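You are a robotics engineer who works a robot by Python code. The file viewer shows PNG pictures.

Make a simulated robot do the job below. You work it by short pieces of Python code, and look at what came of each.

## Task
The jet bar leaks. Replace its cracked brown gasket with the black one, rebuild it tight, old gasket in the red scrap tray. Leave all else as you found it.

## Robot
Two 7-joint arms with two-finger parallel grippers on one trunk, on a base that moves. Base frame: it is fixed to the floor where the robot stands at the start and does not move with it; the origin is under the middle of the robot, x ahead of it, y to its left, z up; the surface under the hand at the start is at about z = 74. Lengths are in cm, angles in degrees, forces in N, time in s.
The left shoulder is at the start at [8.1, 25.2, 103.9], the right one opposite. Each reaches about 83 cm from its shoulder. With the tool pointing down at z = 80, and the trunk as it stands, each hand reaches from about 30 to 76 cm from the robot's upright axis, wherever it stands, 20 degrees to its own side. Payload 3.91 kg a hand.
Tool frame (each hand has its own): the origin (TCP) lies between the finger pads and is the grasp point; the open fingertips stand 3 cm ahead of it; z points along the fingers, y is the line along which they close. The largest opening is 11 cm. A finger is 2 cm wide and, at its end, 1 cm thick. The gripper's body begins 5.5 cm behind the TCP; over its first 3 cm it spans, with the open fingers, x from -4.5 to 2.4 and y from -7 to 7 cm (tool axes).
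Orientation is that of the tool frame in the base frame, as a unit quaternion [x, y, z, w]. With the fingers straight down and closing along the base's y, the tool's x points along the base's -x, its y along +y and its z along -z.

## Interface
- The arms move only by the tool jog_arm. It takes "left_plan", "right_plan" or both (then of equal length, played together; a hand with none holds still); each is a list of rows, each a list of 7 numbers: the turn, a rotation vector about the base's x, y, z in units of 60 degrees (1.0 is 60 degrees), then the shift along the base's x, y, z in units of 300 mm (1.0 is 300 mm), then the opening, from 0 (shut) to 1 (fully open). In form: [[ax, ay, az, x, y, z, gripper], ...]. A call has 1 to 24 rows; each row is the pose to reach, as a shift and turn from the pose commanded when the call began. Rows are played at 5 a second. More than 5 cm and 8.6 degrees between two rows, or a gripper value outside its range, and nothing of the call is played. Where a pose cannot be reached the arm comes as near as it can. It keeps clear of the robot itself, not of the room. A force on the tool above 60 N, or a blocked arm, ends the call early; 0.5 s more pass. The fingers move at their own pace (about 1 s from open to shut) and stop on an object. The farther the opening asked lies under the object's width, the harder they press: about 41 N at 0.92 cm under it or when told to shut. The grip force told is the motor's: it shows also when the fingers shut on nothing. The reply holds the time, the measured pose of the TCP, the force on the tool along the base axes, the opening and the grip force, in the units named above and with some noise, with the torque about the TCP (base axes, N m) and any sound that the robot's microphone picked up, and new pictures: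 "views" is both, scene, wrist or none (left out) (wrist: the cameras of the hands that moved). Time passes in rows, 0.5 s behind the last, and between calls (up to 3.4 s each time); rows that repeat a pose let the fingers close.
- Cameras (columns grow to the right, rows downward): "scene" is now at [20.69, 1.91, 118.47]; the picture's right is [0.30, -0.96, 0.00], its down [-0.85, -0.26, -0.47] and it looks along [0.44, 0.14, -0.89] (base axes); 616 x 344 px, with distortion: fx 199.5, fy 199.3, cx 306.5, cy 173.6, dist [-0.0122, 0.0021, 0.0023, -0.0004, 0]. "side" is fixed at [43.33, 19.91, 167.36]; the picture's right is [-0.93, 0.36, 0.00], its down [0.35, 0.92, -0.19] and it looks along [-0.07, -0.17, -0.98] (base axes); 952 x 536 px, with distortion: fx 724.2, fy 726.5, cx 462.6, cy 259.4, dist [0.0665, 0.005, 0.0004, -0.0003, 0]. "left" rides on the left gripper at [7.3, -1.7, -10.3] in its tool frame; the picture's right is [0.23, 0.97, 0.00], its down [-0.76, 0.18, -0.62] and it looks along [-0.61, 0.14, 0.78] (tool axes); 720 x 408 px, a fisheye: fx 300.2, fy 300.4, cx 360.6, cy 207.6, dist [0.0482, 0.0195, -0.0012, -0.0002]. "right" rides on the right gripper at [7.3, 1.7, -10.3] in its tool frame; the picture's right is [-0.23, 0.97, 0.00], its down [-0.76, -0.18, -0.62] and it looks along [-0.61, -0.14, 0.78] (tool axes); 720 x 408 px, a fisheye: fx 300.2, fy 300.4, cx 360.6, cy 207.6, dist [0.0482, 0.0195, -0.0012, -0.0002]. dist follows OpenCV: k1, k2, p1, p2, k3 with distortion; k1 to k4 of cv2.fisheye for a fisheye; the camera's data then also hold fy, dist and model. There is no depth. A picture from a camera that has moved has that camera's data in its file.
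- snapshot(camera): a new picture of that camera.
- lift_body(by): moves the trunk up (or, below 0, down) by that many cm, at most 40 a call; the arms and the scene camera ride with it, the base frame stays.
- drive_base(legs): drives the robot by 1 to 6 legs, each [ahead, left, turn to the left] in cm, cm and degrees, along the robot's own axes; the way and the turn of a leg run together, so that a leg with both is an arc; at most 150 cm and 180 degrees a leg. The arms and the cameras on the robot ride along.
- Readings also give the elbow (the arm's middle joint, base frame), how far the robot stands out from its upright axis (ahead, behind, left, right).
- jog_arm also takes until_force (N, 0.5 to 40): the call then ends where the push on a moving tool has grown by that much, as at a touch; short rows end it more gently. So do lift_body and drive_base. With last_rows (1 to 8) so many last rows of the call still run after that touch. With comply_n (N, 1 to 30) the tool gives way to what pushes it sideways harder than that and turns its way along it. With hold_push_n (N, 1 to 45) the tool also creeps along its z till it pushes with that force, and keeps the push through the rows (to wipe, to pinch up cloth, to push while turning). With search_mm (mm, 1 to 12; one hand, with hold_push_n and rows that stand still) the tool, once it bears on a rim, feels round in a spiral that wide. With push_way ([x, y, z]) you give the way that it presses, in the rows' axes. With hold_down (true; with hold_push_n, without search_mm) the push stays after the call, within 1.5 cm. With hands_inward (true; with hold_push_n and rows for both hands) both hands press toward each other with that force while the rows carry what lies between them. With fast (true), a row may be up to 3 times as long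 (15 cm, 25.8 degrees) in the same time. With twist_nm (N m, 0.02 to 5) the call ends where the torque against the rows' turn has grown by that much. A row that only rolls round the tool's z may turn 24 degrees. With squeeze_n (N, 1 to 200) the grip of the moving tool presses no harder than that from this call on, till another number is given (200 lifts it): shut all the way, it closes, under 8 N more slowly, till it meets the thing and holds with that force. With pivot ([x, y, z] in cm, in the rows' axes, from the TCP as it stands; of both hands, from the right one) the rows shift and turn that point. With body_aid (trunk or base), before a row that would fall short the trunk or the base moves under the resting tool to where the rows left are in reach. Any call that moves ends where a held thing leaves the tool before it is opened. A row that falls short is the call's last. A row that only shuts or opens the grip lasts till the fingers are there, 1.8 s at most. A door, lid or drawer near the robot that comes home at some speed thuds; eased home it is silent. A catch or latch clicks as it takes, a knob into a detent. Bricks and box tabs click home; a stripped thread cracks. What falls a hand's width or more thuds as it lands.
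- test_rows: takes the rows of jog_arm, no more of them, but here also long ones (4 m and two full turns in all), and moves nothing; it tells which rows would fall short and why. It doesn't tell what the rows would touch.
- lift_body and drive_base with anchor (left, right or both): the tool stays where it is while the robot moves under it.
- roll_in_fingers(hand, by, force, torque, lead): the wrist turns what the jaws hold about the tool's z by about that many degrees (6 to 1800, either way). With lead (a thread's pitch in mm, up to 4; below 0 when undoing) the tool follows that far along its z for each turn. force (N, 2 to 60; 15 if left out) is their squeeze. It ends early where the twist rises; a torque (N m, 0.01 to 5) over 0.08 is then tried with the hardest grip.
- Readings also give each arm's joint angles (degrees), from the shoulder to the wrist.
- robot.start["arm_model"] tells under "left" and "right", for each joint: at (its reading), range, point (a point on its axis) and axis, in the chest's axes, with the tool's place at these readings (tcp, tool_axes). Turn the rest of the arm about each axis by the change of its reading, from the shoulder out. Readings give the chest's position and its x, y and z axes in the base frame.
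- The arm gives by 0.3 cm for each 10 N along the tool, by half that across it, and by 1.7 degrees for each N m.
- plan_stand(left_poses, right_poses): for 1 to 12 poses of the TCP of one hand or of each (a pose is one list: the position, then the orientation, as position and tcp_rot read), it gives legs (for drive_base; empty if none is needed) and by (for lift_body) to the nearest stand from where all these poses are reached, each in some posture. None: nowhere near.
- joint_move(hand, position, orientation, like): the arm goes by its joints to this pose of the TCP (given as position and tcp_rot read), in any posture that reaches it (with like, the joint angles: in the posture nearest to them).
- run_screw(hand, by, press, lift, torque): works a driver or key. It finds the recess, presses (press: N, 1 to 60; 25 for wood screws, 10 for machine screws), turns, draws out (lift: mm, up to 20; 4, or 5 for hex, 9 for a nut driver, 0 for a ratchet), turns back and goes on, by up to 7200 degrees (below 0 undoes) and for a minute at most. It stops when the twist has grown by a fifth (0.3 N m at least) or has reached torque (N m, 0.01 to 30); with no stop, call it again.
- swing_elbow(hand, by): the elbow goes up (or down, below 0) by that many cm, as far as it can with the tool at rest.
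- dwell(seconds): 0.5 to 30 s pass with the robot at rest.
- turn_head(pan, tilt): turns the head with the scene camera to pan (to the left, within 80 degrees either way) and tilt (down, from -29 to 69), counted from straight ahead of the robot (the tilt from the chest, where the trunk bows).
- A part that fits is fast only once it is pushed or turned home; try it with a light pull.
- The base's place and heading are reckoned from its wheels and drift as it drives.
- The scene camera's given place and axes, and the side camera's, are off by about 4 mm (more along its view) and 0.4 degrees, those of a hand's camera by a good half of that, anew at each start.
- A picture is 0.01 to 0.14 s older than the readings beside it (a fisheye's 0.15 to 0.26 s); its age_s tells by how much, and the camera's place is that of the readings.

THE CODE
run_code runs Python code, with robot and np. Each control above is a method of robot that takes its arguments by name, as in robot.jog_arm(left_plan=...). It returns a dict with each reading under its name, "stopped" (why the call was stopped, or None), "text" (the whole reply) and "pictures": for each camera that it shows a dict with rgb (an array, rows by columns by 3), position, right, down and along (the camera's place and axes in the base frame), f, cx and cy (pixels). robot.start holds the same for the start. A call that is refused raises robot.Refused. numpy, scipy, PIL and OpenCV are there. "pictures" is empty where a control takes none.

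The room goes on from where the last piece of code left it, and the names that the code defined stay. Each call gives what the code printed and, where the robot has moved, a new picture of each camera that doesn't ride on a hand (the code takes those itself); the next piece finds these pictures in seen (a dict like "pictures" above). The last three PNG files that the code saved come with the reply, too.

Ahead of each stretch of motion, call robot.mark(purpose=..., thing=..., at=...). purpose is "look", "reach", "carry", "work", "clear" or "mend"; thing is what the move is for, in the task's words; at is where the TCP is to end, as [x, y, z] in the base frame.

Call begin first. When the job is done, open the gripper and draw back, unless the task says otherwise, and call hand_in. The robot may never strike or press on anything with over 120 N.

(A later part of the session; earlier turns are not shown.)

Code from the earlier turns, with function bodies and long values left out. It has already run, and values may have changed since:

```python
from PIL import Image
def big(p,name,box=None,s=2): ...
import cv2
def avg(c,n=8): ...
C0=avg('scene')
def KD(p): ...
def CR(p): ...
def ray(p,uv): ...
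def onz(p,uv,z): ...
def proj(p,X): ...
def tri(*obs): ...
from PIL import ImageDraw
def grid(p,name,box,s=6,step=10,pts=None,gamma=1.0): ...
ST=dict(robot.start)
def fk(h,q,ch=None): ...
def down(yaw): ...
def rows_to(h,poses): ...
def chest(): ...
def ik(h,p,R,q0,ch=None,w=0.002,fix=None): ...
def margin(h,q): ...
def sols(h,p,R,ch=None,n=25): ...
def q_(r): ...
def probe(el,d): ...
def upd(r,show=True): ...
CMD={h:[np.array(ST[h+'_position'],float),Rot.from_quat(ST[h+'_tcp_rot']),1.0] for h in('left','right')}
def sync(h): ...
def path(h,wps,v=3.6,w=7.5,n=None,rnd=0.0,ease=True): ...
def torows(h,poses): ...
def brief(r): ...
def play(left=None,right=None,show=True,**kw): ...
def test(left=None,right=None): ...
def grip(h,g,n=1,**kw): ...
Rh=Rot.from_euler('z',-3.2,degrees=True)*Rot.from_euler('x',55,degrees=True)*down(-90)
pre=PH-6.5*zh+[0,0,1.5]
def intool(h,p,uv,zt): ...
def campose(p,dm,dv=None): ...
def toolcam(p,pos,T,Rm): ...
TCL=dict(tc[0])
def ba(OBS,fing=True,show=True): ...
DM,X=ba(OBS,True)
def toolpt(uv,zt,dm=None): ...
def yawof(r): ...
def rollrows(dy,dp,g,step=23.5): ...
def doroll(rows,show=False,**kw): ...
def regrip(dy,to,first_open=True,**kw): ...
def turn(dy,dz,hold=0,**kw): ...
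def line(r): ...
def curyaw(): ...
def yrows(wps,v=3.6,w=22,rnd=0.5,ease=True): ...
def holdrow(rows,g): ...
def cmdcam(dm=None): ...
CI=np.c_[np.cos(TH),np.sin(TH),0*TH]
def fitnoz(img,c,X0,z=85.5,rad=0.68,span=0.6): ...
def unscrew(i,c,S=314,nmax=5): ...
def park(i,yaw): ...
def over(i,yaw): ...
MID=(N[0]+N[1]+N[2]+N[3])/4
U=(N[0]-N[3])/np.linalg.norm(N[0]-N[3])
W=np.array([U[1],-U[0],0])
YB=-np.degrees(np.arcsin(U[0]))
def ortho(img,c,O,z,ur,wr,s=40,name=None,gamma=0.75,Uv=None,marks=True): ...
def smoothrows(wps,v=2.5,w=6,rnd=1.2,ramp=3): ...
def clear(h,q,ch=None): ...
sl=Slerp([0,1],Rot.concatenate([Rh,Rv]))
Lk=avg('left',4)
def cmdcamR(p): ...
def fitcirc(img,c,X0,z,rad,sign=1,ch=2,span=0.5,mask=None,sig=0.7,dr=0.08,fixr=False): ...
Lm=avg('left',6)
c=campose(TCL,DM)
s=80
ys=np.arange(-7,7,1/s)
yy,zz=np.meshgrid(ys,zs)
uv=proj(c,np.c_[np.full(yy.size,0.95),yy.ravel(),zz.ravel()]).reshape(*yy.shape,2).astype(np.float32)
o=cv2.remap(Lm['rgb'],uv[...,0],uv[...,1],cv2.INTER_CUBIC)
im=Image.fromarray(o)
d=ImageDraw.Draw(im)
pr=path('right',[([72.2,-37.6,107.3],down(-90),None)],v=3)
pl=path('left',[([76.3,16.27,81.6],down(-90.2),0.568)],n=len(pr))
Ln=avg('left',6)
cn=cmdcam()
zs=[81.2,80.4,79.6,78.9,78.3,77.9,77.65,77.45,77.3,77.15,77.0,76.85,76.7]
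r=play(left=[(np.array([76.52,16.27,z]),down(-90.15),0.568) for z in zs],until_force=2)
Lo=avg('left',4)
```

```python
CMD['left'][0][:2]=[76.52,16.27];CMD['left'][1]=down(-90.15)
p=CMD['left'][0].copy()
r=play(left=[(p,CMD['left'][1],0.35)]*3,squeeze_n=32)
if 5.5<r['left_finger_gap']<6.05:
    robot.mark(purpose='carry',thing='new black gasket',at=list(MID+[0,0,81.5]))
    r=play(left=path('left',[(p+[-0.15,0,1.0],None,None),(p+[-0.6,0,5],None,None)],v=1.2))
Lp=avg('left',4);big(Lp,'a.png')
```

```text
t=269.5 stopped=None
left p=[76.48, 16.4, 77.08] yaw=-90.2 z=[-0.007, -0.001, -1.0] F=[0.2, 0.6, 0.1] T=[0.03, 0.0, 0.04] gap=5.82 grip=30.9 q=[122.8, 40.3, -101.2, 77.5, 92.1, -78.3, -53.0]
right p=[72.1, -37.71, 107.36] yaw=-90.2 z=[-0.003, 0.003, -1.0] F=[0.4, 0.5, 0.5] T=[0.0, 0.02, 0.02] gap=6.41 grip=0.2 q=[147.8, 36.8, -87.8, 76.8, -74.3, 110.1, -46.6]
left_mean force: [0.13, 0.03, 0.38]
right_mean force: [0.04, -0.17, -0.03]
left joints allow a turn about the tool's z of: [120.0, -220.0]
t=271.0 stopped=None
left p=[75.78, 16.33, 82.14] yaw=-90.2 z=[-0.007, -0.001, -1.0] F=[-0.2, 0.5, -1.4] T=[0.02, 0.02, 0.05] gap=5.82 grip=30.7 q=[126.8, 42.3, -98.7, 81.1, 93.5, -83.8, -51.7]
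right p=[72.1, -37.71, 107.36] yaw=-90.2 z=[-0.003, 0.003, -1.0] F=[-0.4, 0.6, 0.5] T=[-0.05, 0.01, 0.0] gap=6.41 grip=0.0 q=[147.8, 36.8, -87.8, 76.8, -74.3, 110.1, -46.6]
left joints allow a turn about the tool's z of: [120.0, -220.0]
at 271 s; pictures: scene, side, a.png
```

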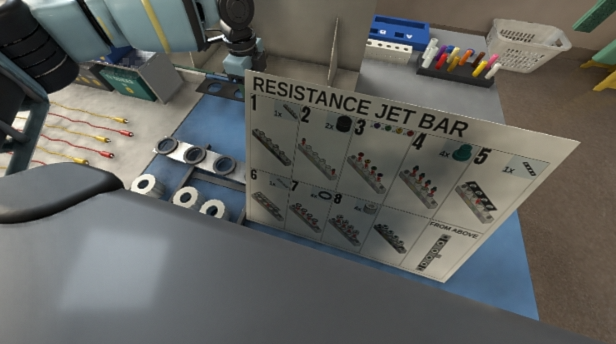

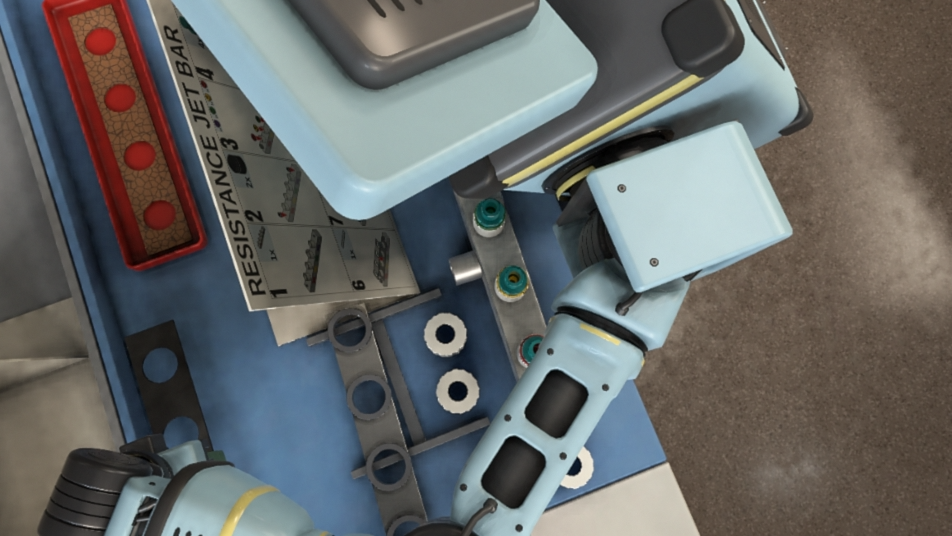

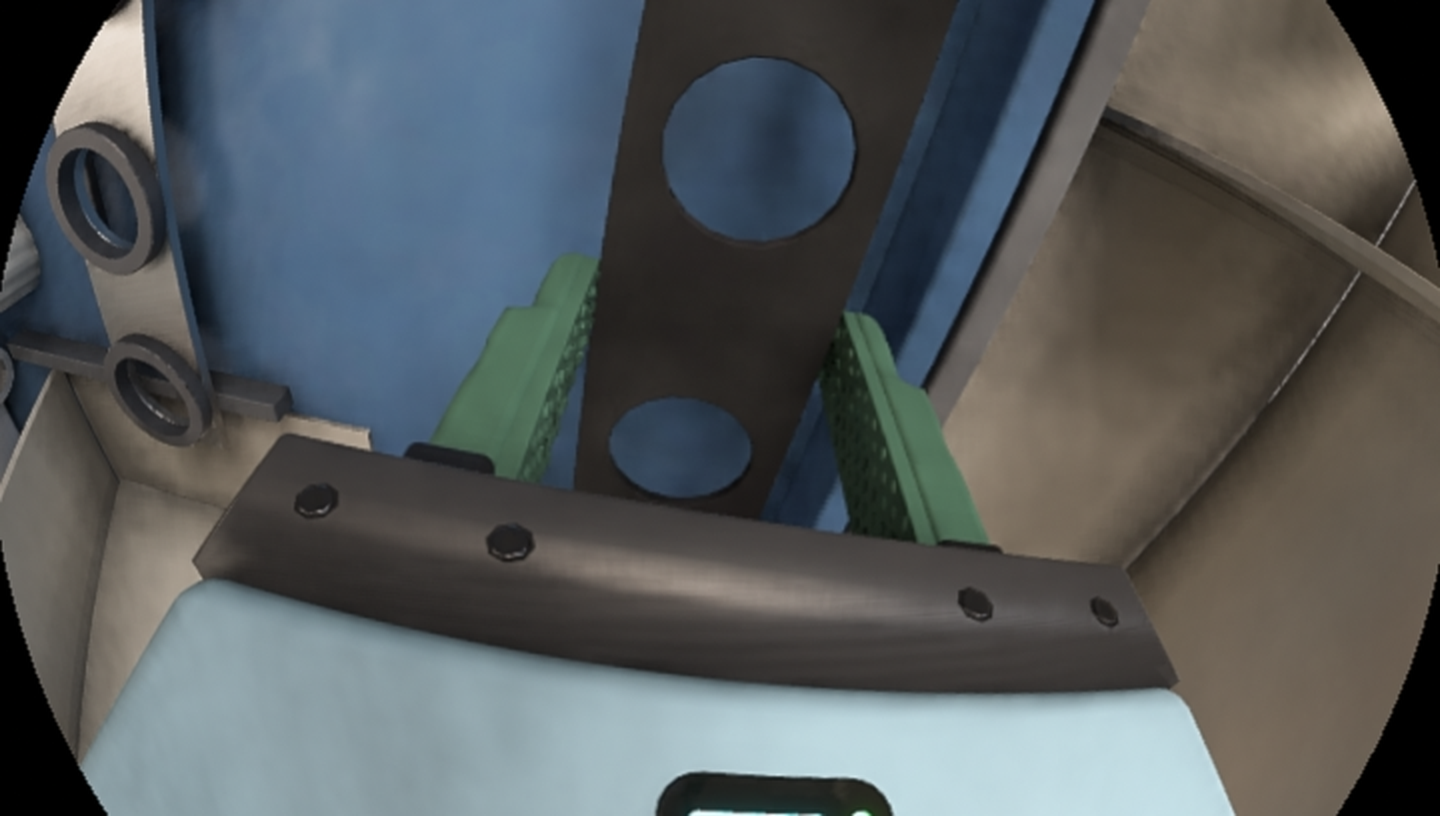

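```python
print('divider',onz(C0,[(224,82),(238,62)],74))
r=play(left=path('left',[([73.5,20,91],None,None)],v=3),show=False)
r=upd(robot.drive_base(legs=[[-27.2,12,0]]))
sync('left');sync('right')
Lq=avg('left',4);big(Lq,'a.png')
```

```text
divider [[68.06 45.49 74.  ]
 [79.29 45.91 74.  ]]
clock: 274.8
left_position: [45.61, 32.5, 90.76]
left_tcp_rot: [0.708, 0.706, -0.003, -0.002]
left_contact_force: [-0.2, 0.6, -0.5]
left_torque: [-0.03, 0.02, 0.02]
left_finger_gap: 5.82
left_grip_force: 30.3
left_joint angles: [135.2, 49.1, -96.1, 86.1, 97.5, -93.2, -53.3]
left_elbow: [19.59, 48.46, 107.9]
right_position: [44.21, -25.11, 107.37]
right_tcp_rot: [0.709, 0.706, 0.0, -0.001]
right_contact_force: [-0.9, -0.6, 0.1]
right_torque: [0.04, 0.02, -0.01]
right_finger_gap: 6.41
right_grip_force: 0.0
right_joint angles: [147.7, 36.8, -87.8, 76.9, -74.3, 110.1, -46.6]
right_elbow: [21.32, -42.39, 115.03]
trunk travel left (down, up): [-29.6, 21.9]
robot x, y, heading: [-12.54, 0.72, -0.4]
stands out: [63.6, 31.6, 55.4, 49.6]
chest position: [-6.16, 0.27, 104.55]
chest axes: [[0.8307, -0.0031, -0.5567], [0.0037, 1.0, -0.0001], [0.5567, -0.002, 0.8307]]
head pan, tilt: [17.2, 62.3]
at 275 s; pictures: scene, side, a.png
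```

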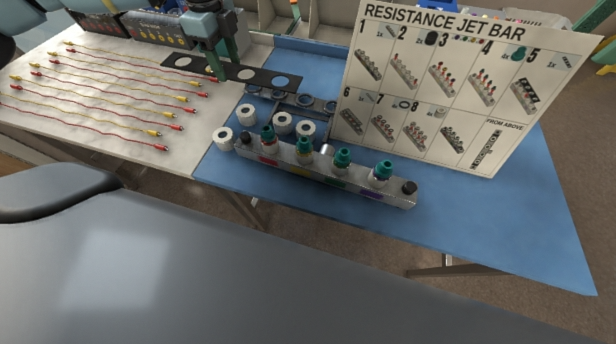

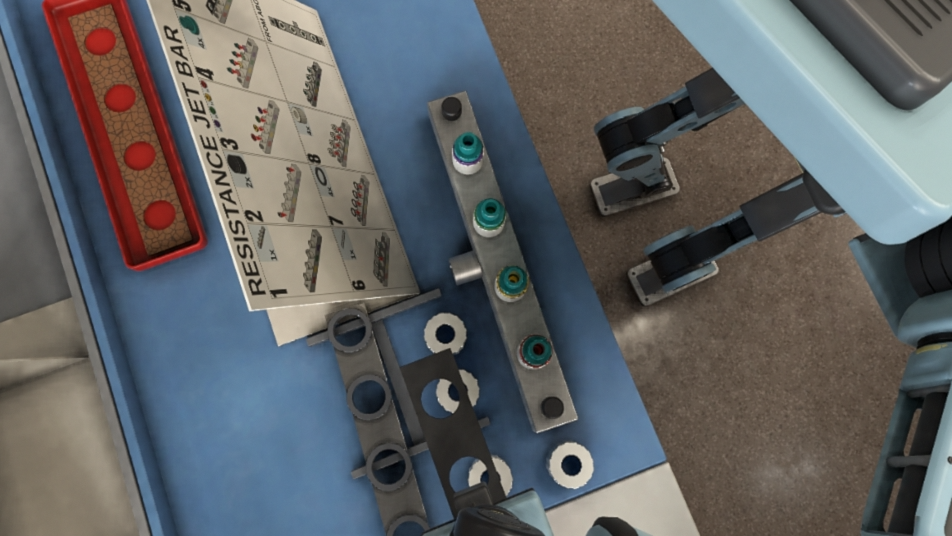

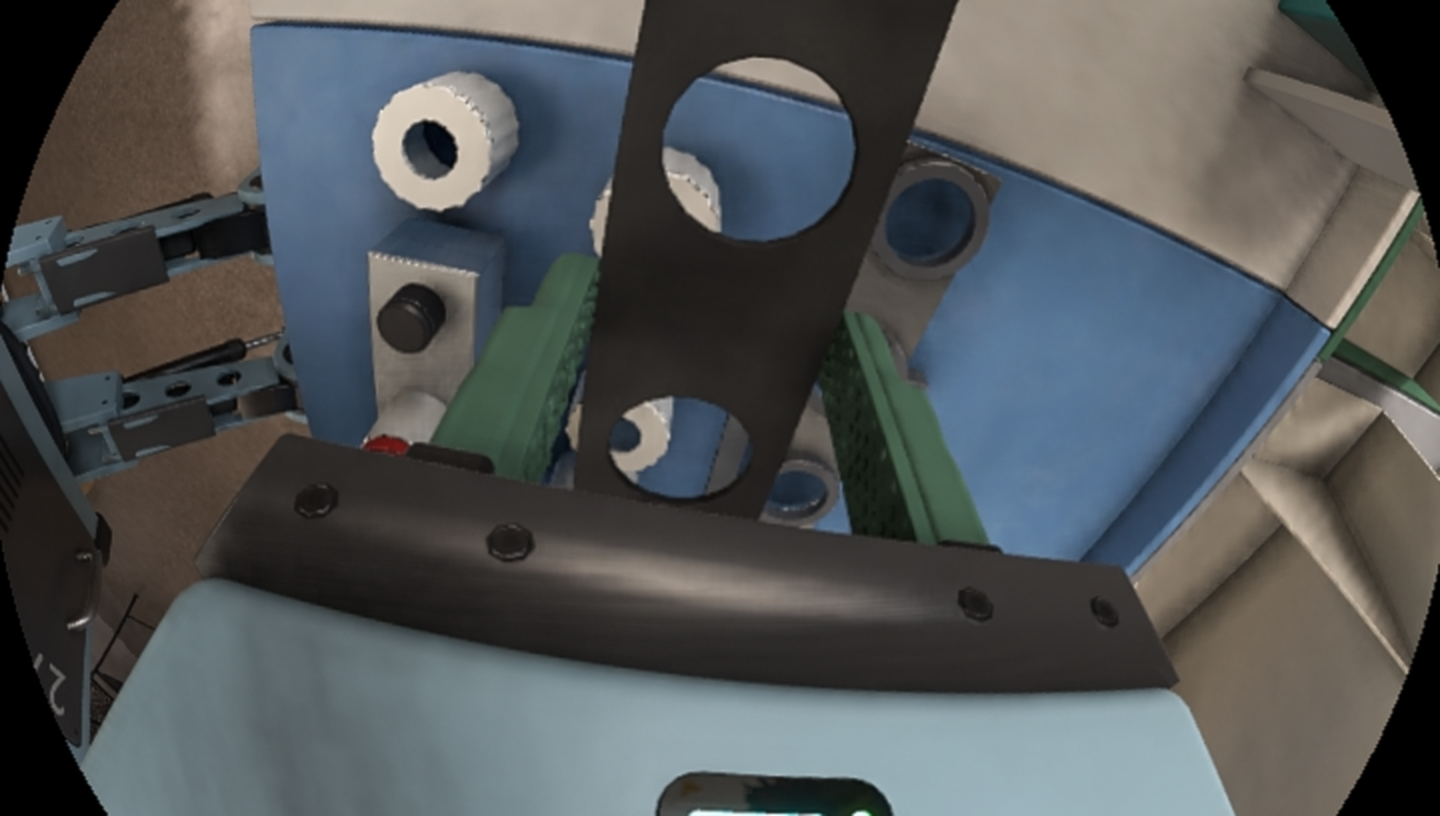

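```python
cq=campose(Lq,DM);ck=campose(Lk,DM)
a=onz(cq,[(184.5,126),(239,137.5)],78.4);b=onz(ck,[(155.3,78),(211.5,86)],78.4);print(a,b,(a-b).mean(0))
OFF=(a-b).mean(0)
CMD['left'][1]=down(-90.1);CMD['right'][1]=down(-90.2)
tg=MID+OFF+[0,0,90.0]
pl=path('left',[([38,22,91],None,None),(tg+[0,2,0.8],down(-90+YB),None),(tg,None,None)],v=3,rnd=1.2,n=18)
pr=path('right',[([33,-25,93],sl(0.4),0.72),(pre+OFF+[0.1,0,0],Rh,0.75)],rnd=1.5,n=18)
test(left=pl,right=pr)
r=play(left=pl,right=pr)
Lr=avg('left',6);grid(Lr,'a.png',(270,0,470,260),6,gamma=0.7)
Rr=avg('right',4);big(Rr,'b.png',(200,0,520,200),4)
grid(avg('scene',4),'c.png',(220,90,440,220),7,gamma=0.8)
```

```text
[[31.02 27.49 78.4 ]
 [36.26 27.2  78.4 ]] [[31.24 27.28 78.4 ]
 [36.44 27.17 78.4 ]] [-0.2   0.12  0.  ]
every row is in reach
t=278.9 stopped=None
left p=[32.48, 5.32, 90.08] yaw=-93.3 z=[-0.003, -0.003, -1.0] F=[-0.4, -0.4, -0.7] T=[0.0, 0.0, 0.01] gap=5.82 grip=31.3 q=[135.3, 23.2, -93.2, 108.6, 100.6, -87.9, -8.2]
right p=[30.68, -21.84, 82.83] yaw=-93.1 z=[0.043, 0.819, -0.572] F=[-0.1, -0.4, 0.1] T=[-0.01, 0.03, 0.02] gap=8.23 grip=0.0 q=[104.1, 75.0, -85.6, 118.6, -50.9, 45.9, -68.0]
left joints allow a turn about the tool's z of: [160.0, -200.0]
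right joints allow a turn about the tool's z of: [260.0, -110.0]
at 279 s; pictures: scene, side, a.png, b.png, c.png
```

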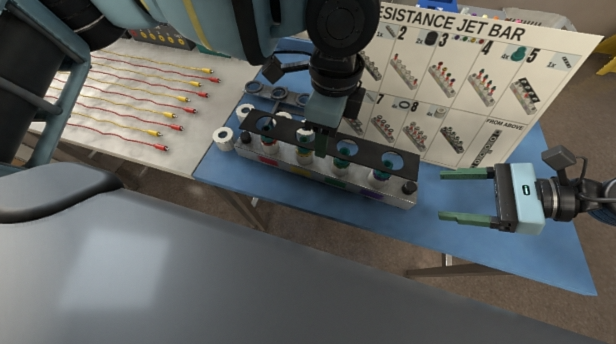

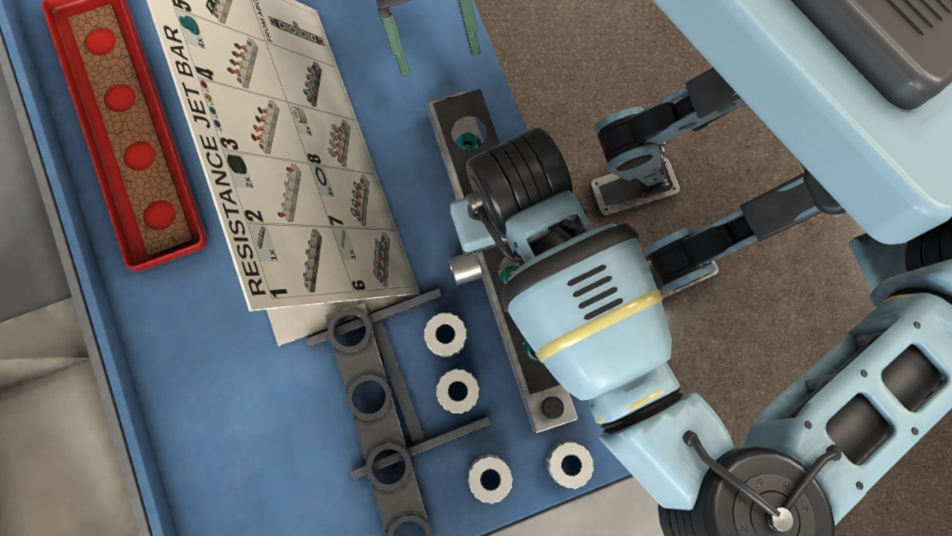

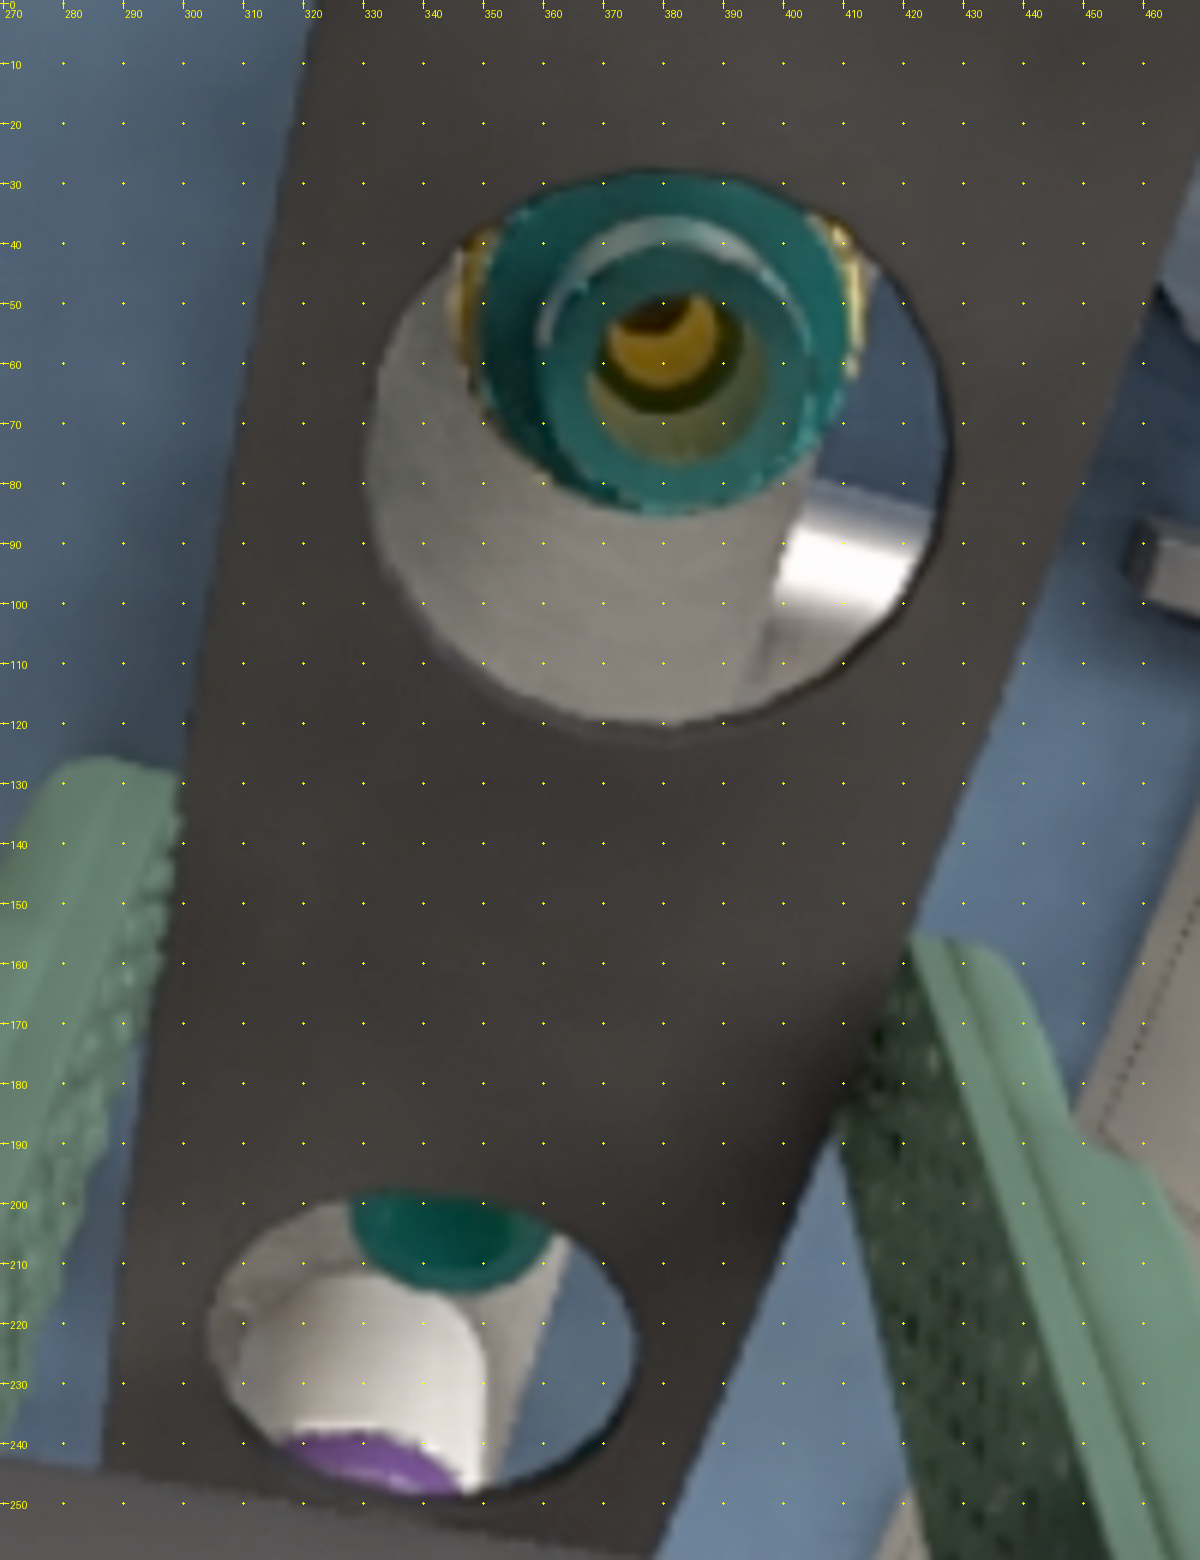

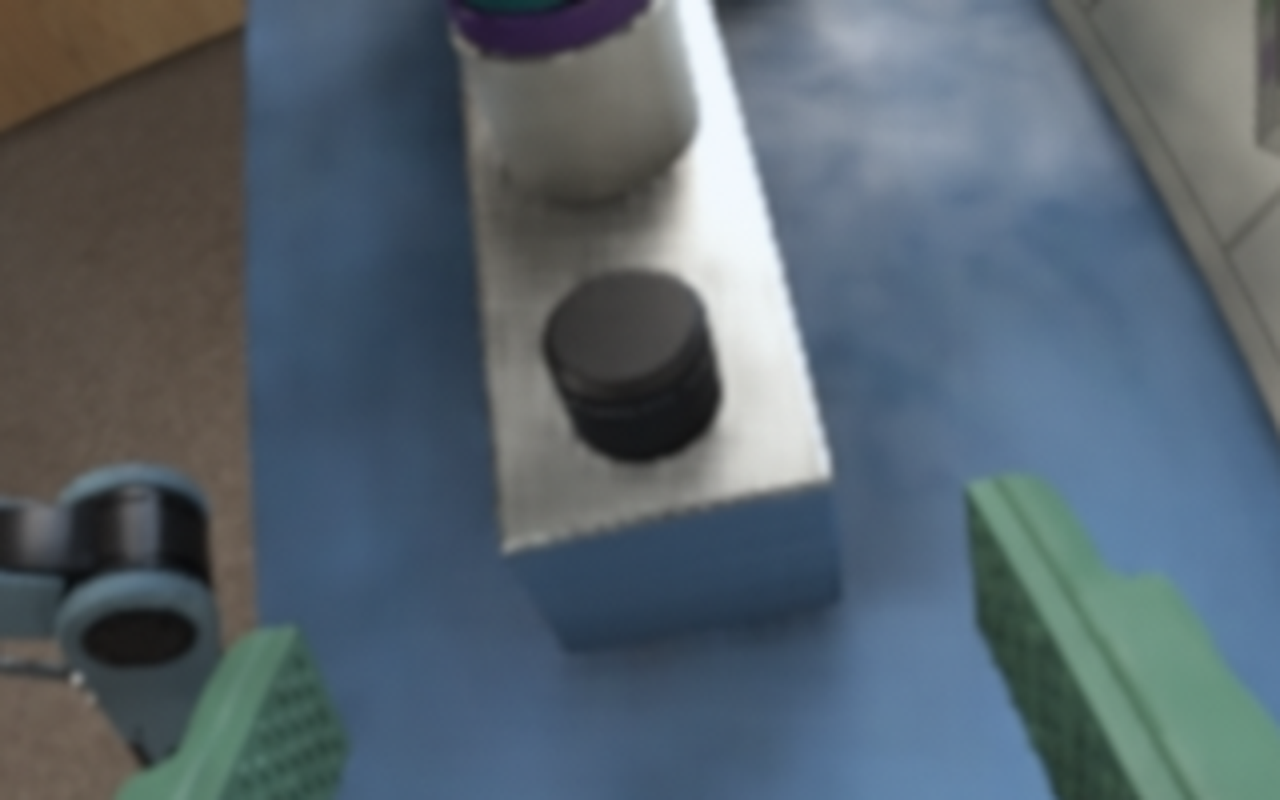

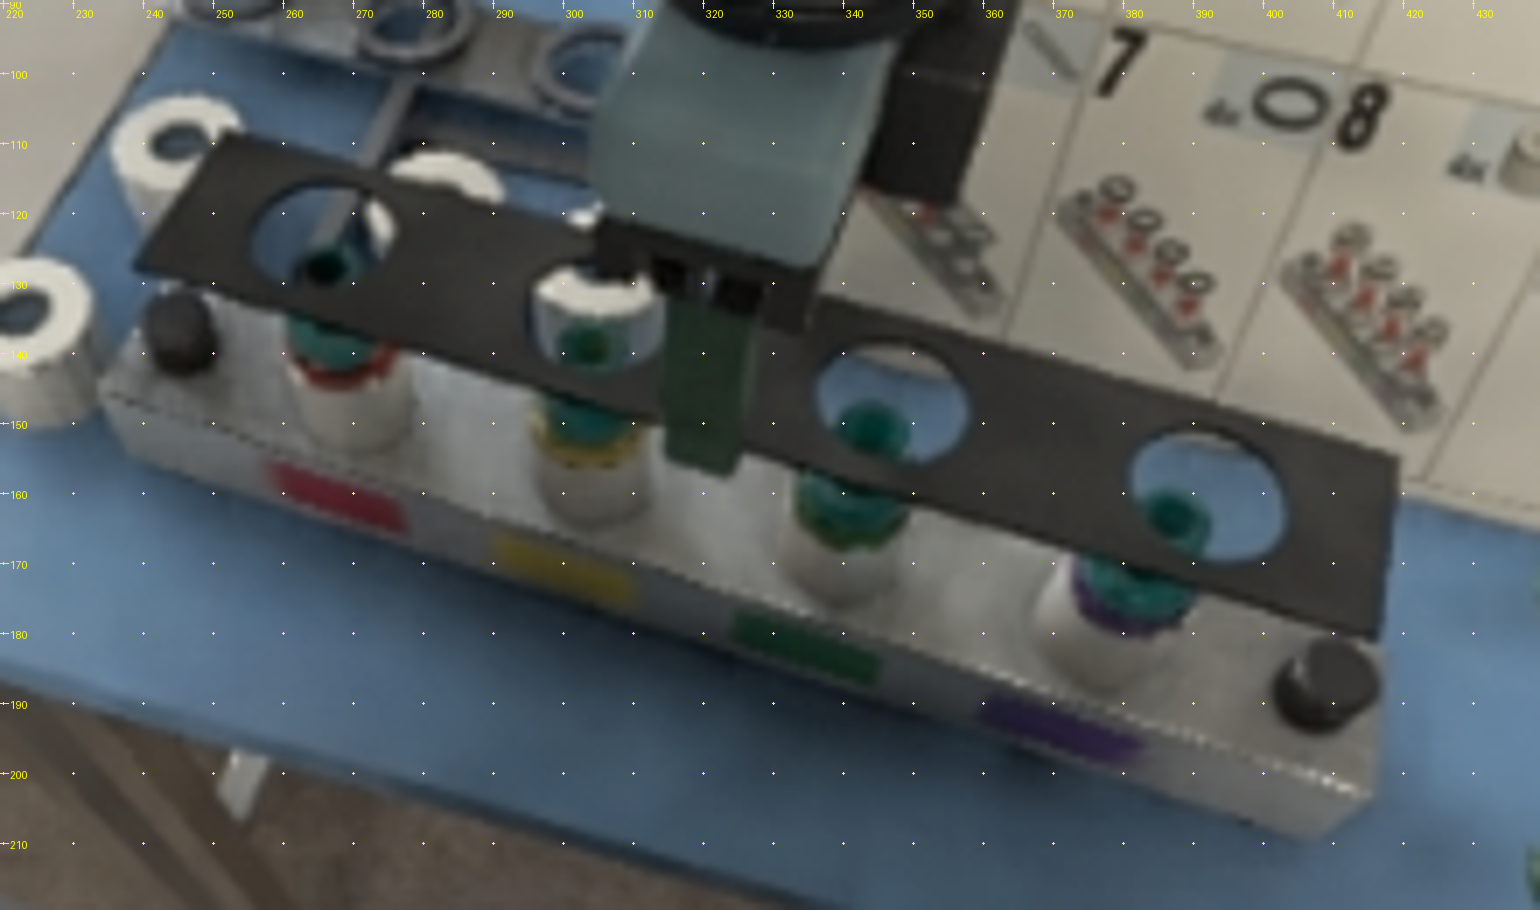

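```python
def uw(p,O=None):
    O=CMD['left'][0] if O is None else O
    d=np.array(p[:3])-O;return np.array([d@U,d@W])
c=cmdcam();T=CMD['left'][0]
cp_=dict(c)
for nm,L_ in(('Lp',Lp),('Lq',Lq),('Lr',Lr)):
    for s_ in(1,-1):
        f=fitcirc(L_['rgb'],c,T+4.32*s_*U,T[2]-2.72,2.07,-1,span=0.3,mask=(None if s_>0 else None));print(nm,uw(f),f[3:])
for z in(85.6,85.8):
    f=fitnoz(Lr['rgb'],c,T+4.32*U,z=z);print(z,uw(f[0]),f[1:])
    f=fitcirc(Lr['rgb'],c,T-4.32*U,z,1.1,0,ch=0,mask=(CI@U<0.1),fixr=True);print(z,'n3',uw(f),f[3:])
ortho(Lr['rgb'],c,T,85.7,(-8,8),(-3.5,3.5),100,'a.png');
```

```text
Lp [ 4.27 -0.02] [2.04 0.82]
Lp [-4.39 -0.  ] [1.99 0.59]
Lq [ 4.28 -0.01] [2.05 0.96]
Lq [-4.39 -0.02] [1.98 0.7 ]
Lr [ 4.26 -0.02] [2.04 0.65]
Lr [-4.37  0.  ] [2.  0.6]
85.6 [ 4.98 -0.04] (np.float64(0.6709180077445204), np.float64(0.5893522540284641))
85.6 n3 [-3.97  0.16] [1.11 0.86]
85.8 [ 5.01 -0.06] (np.float64(0.6621059410199034), np.float64(0.5920275425969983))
85.8 n3 [-3.79  0.14] [1.04 0.84]
at 279 s; pictures: a.png
```

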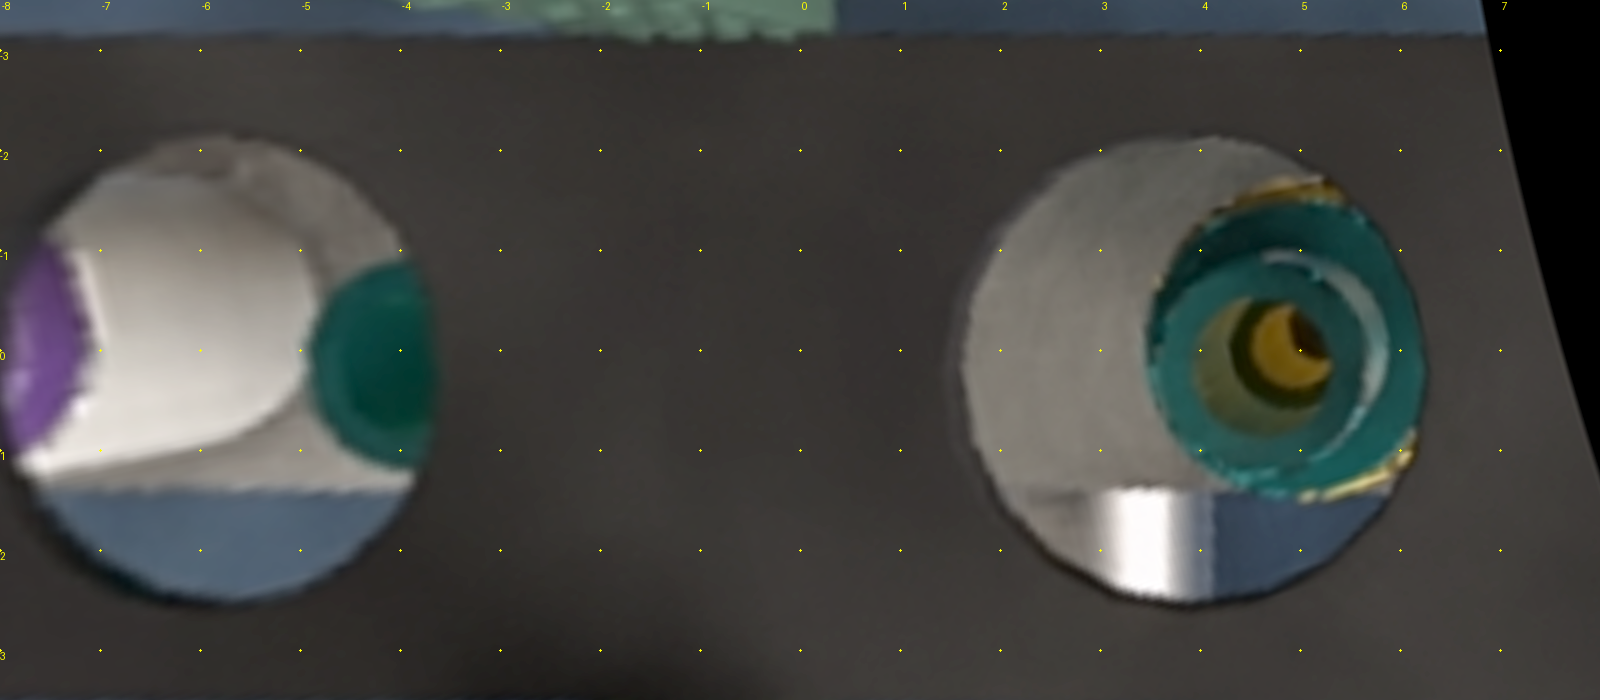

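```python
T=CMD['left'][0].copy();T2=T+0.35*U+0.2*W;T2[2]=86.8
r=play(left=path('left',[(T2+[0,0,2],None,None),(T2,None,None)],v=1.0),until_force=3)
Ls=avg('left',6);c=cmdcam()
ortho(Ls['rgb'],c,T2,85.5,(-8,8),(-3.5,3.5),100,'a.png');grid(Ls,'b.png',(270,0,470,260),6,gamma=0.7)
```

```text
t=280.8 stopped=None
left p=[32.55, 5.6, 86.91] yaw=-93.3 z=[-0.003, -0.003, -1.0] F=[0.0, 0.7, -0.8] T=[0.04, -0.01, -0.03] gap=5.82 grip=30.9 q=[132.5, 23.6, -95.9, 109.3, 97.0, -85.0, -8.1]
right p=[30.68, -21.86, 82.84] yaw=-93.2 z=[0.044, 0.817, -0.574] F=[-0.7, 1.2, -0.1] T=[0.02, -0.02, 0.01] gap=8.23 grip=0.1 q=[104.0, 75.0, -85.6, 118.5, -50.9, 45.8, -68.1]
left joints allow a turn about the tool's z of: [160.0, -180.0]
at 281 s; pictures: scene, side, a.png, b.png
```

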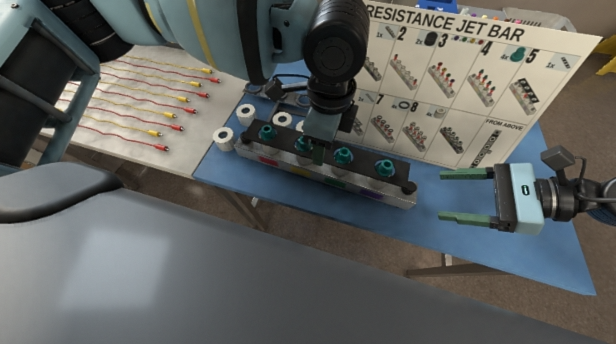

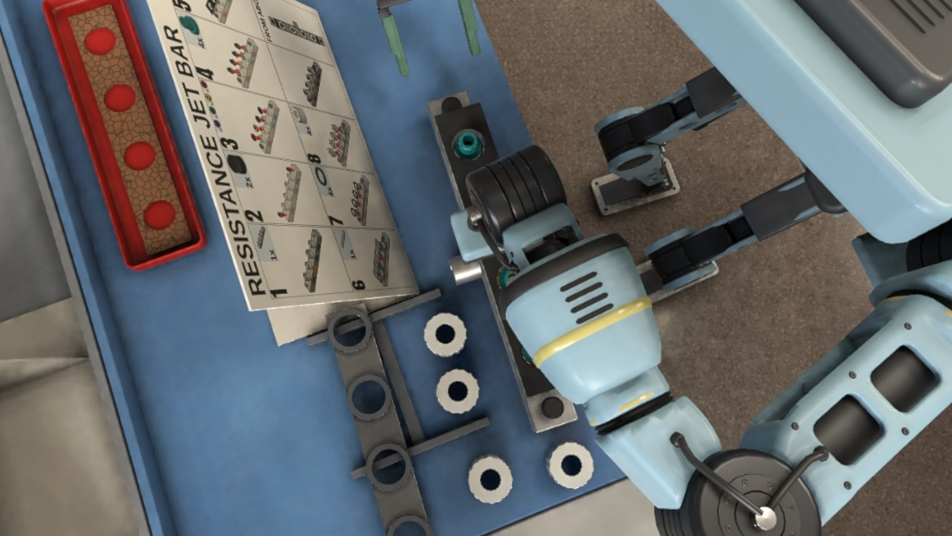

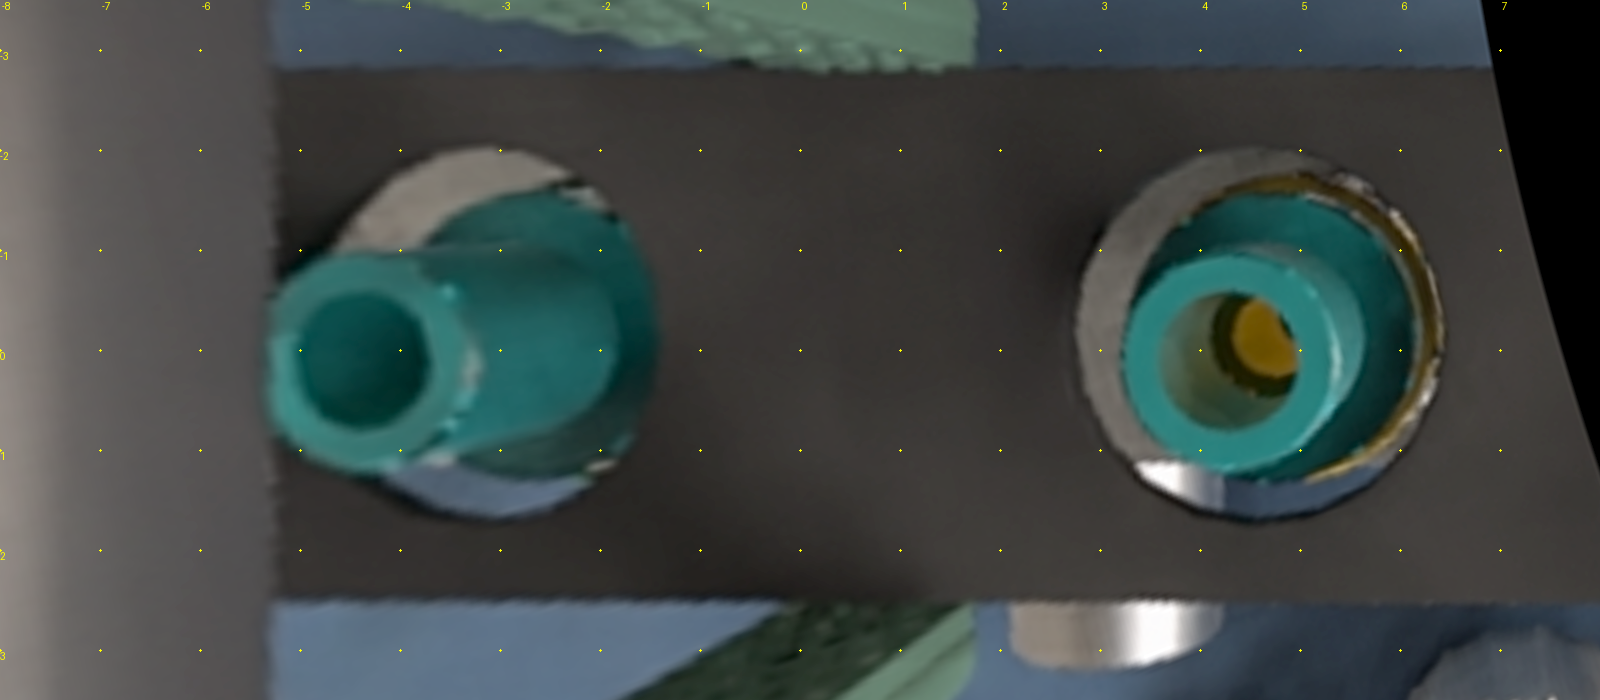

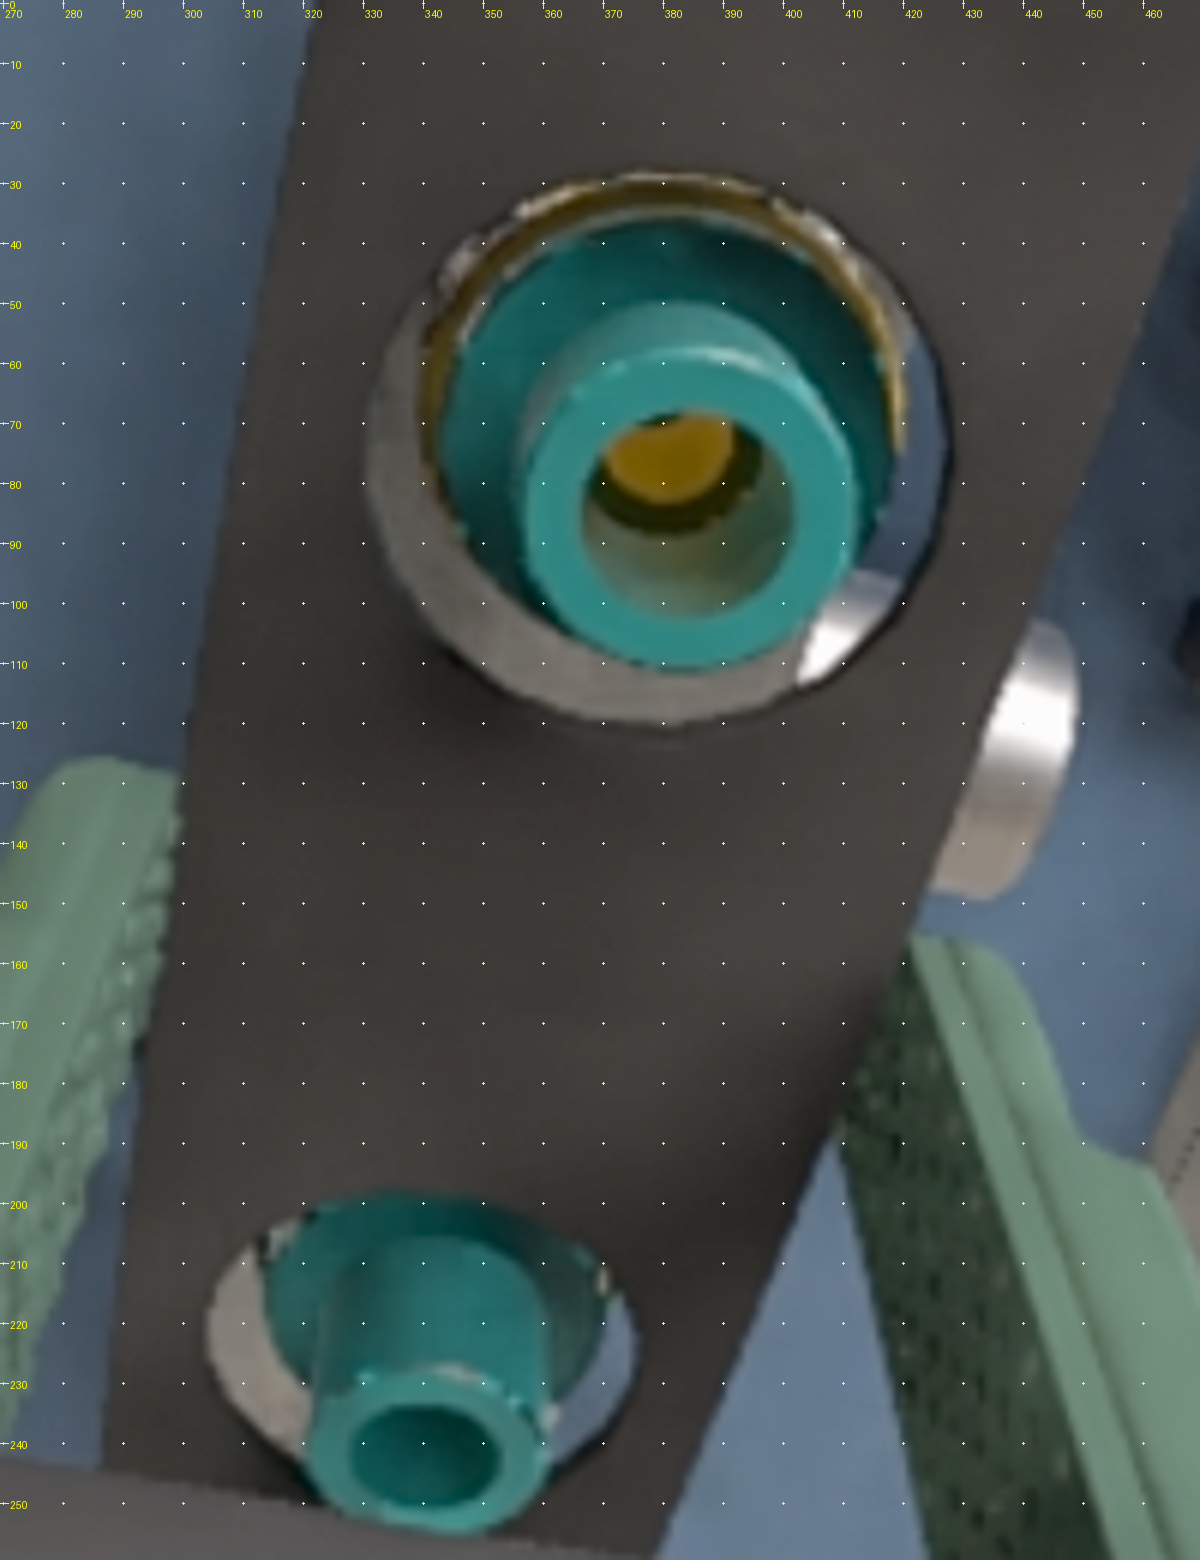

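```python
T3=T2+0.02*U+0.1*W;Rb=CMD['left'][1]
zs=np.r_[86.6,np.arange(86.2,82.1,-0.35),81.9,81.7,81.55,81.4,81.25,81.1]
r=play(left=[(np.r_[T3[:2],z],Rb,0.35) for z in zs],until_force=3)
Lt=avg('left',4);grid(Lt,'a.png',(270,0,470,260),5,gamma=0.7)
big(avg('right',3),'b.png',(200,0,520,200),4)
grid(avg('scene',4),'c.png',(220,110,440,220),7,gamma=0.8)
```

```text
t=282.9 stopped=stopped in row 8 (left hand): the force on the tool changed by as much as was asked; the commanded pose now lies on the row's line, as far along as the tool got
left p=[32.66, 5.68, 84.94] yaw=-93.3 z=[-0.003, -0.003, -1.0] F=[-0.1, 0.7, 0.0] T=[-0.02, -0.02, 0.0] gap=5.82 grip=30.4 q=[130.4, 23.5, -97.1, 109.1, 94.5, -83.8, -8.1]
right p=[30.69, -21.86, 82.84] yaw=-93.2 z=[0.044, 0.817, -0.574] F=[0.4, 0.1, -0.1] T=[0.02, 0.02, 0.0] gap=8.23 grip=0.0 q=[104.0, 75.0, -85.6, 118.5, -50.9, 45.8, -68.1]
left joints allow a turn about the tool's z of: [160.0, -180.0]
stopped in row 8 (left hand): the force on the tool changed by as much as was asked; the commanded pose now lies on the row's line, as far along as the tool got
at 283 s; pictures: scene, side, a.png, b.png, c.png
```

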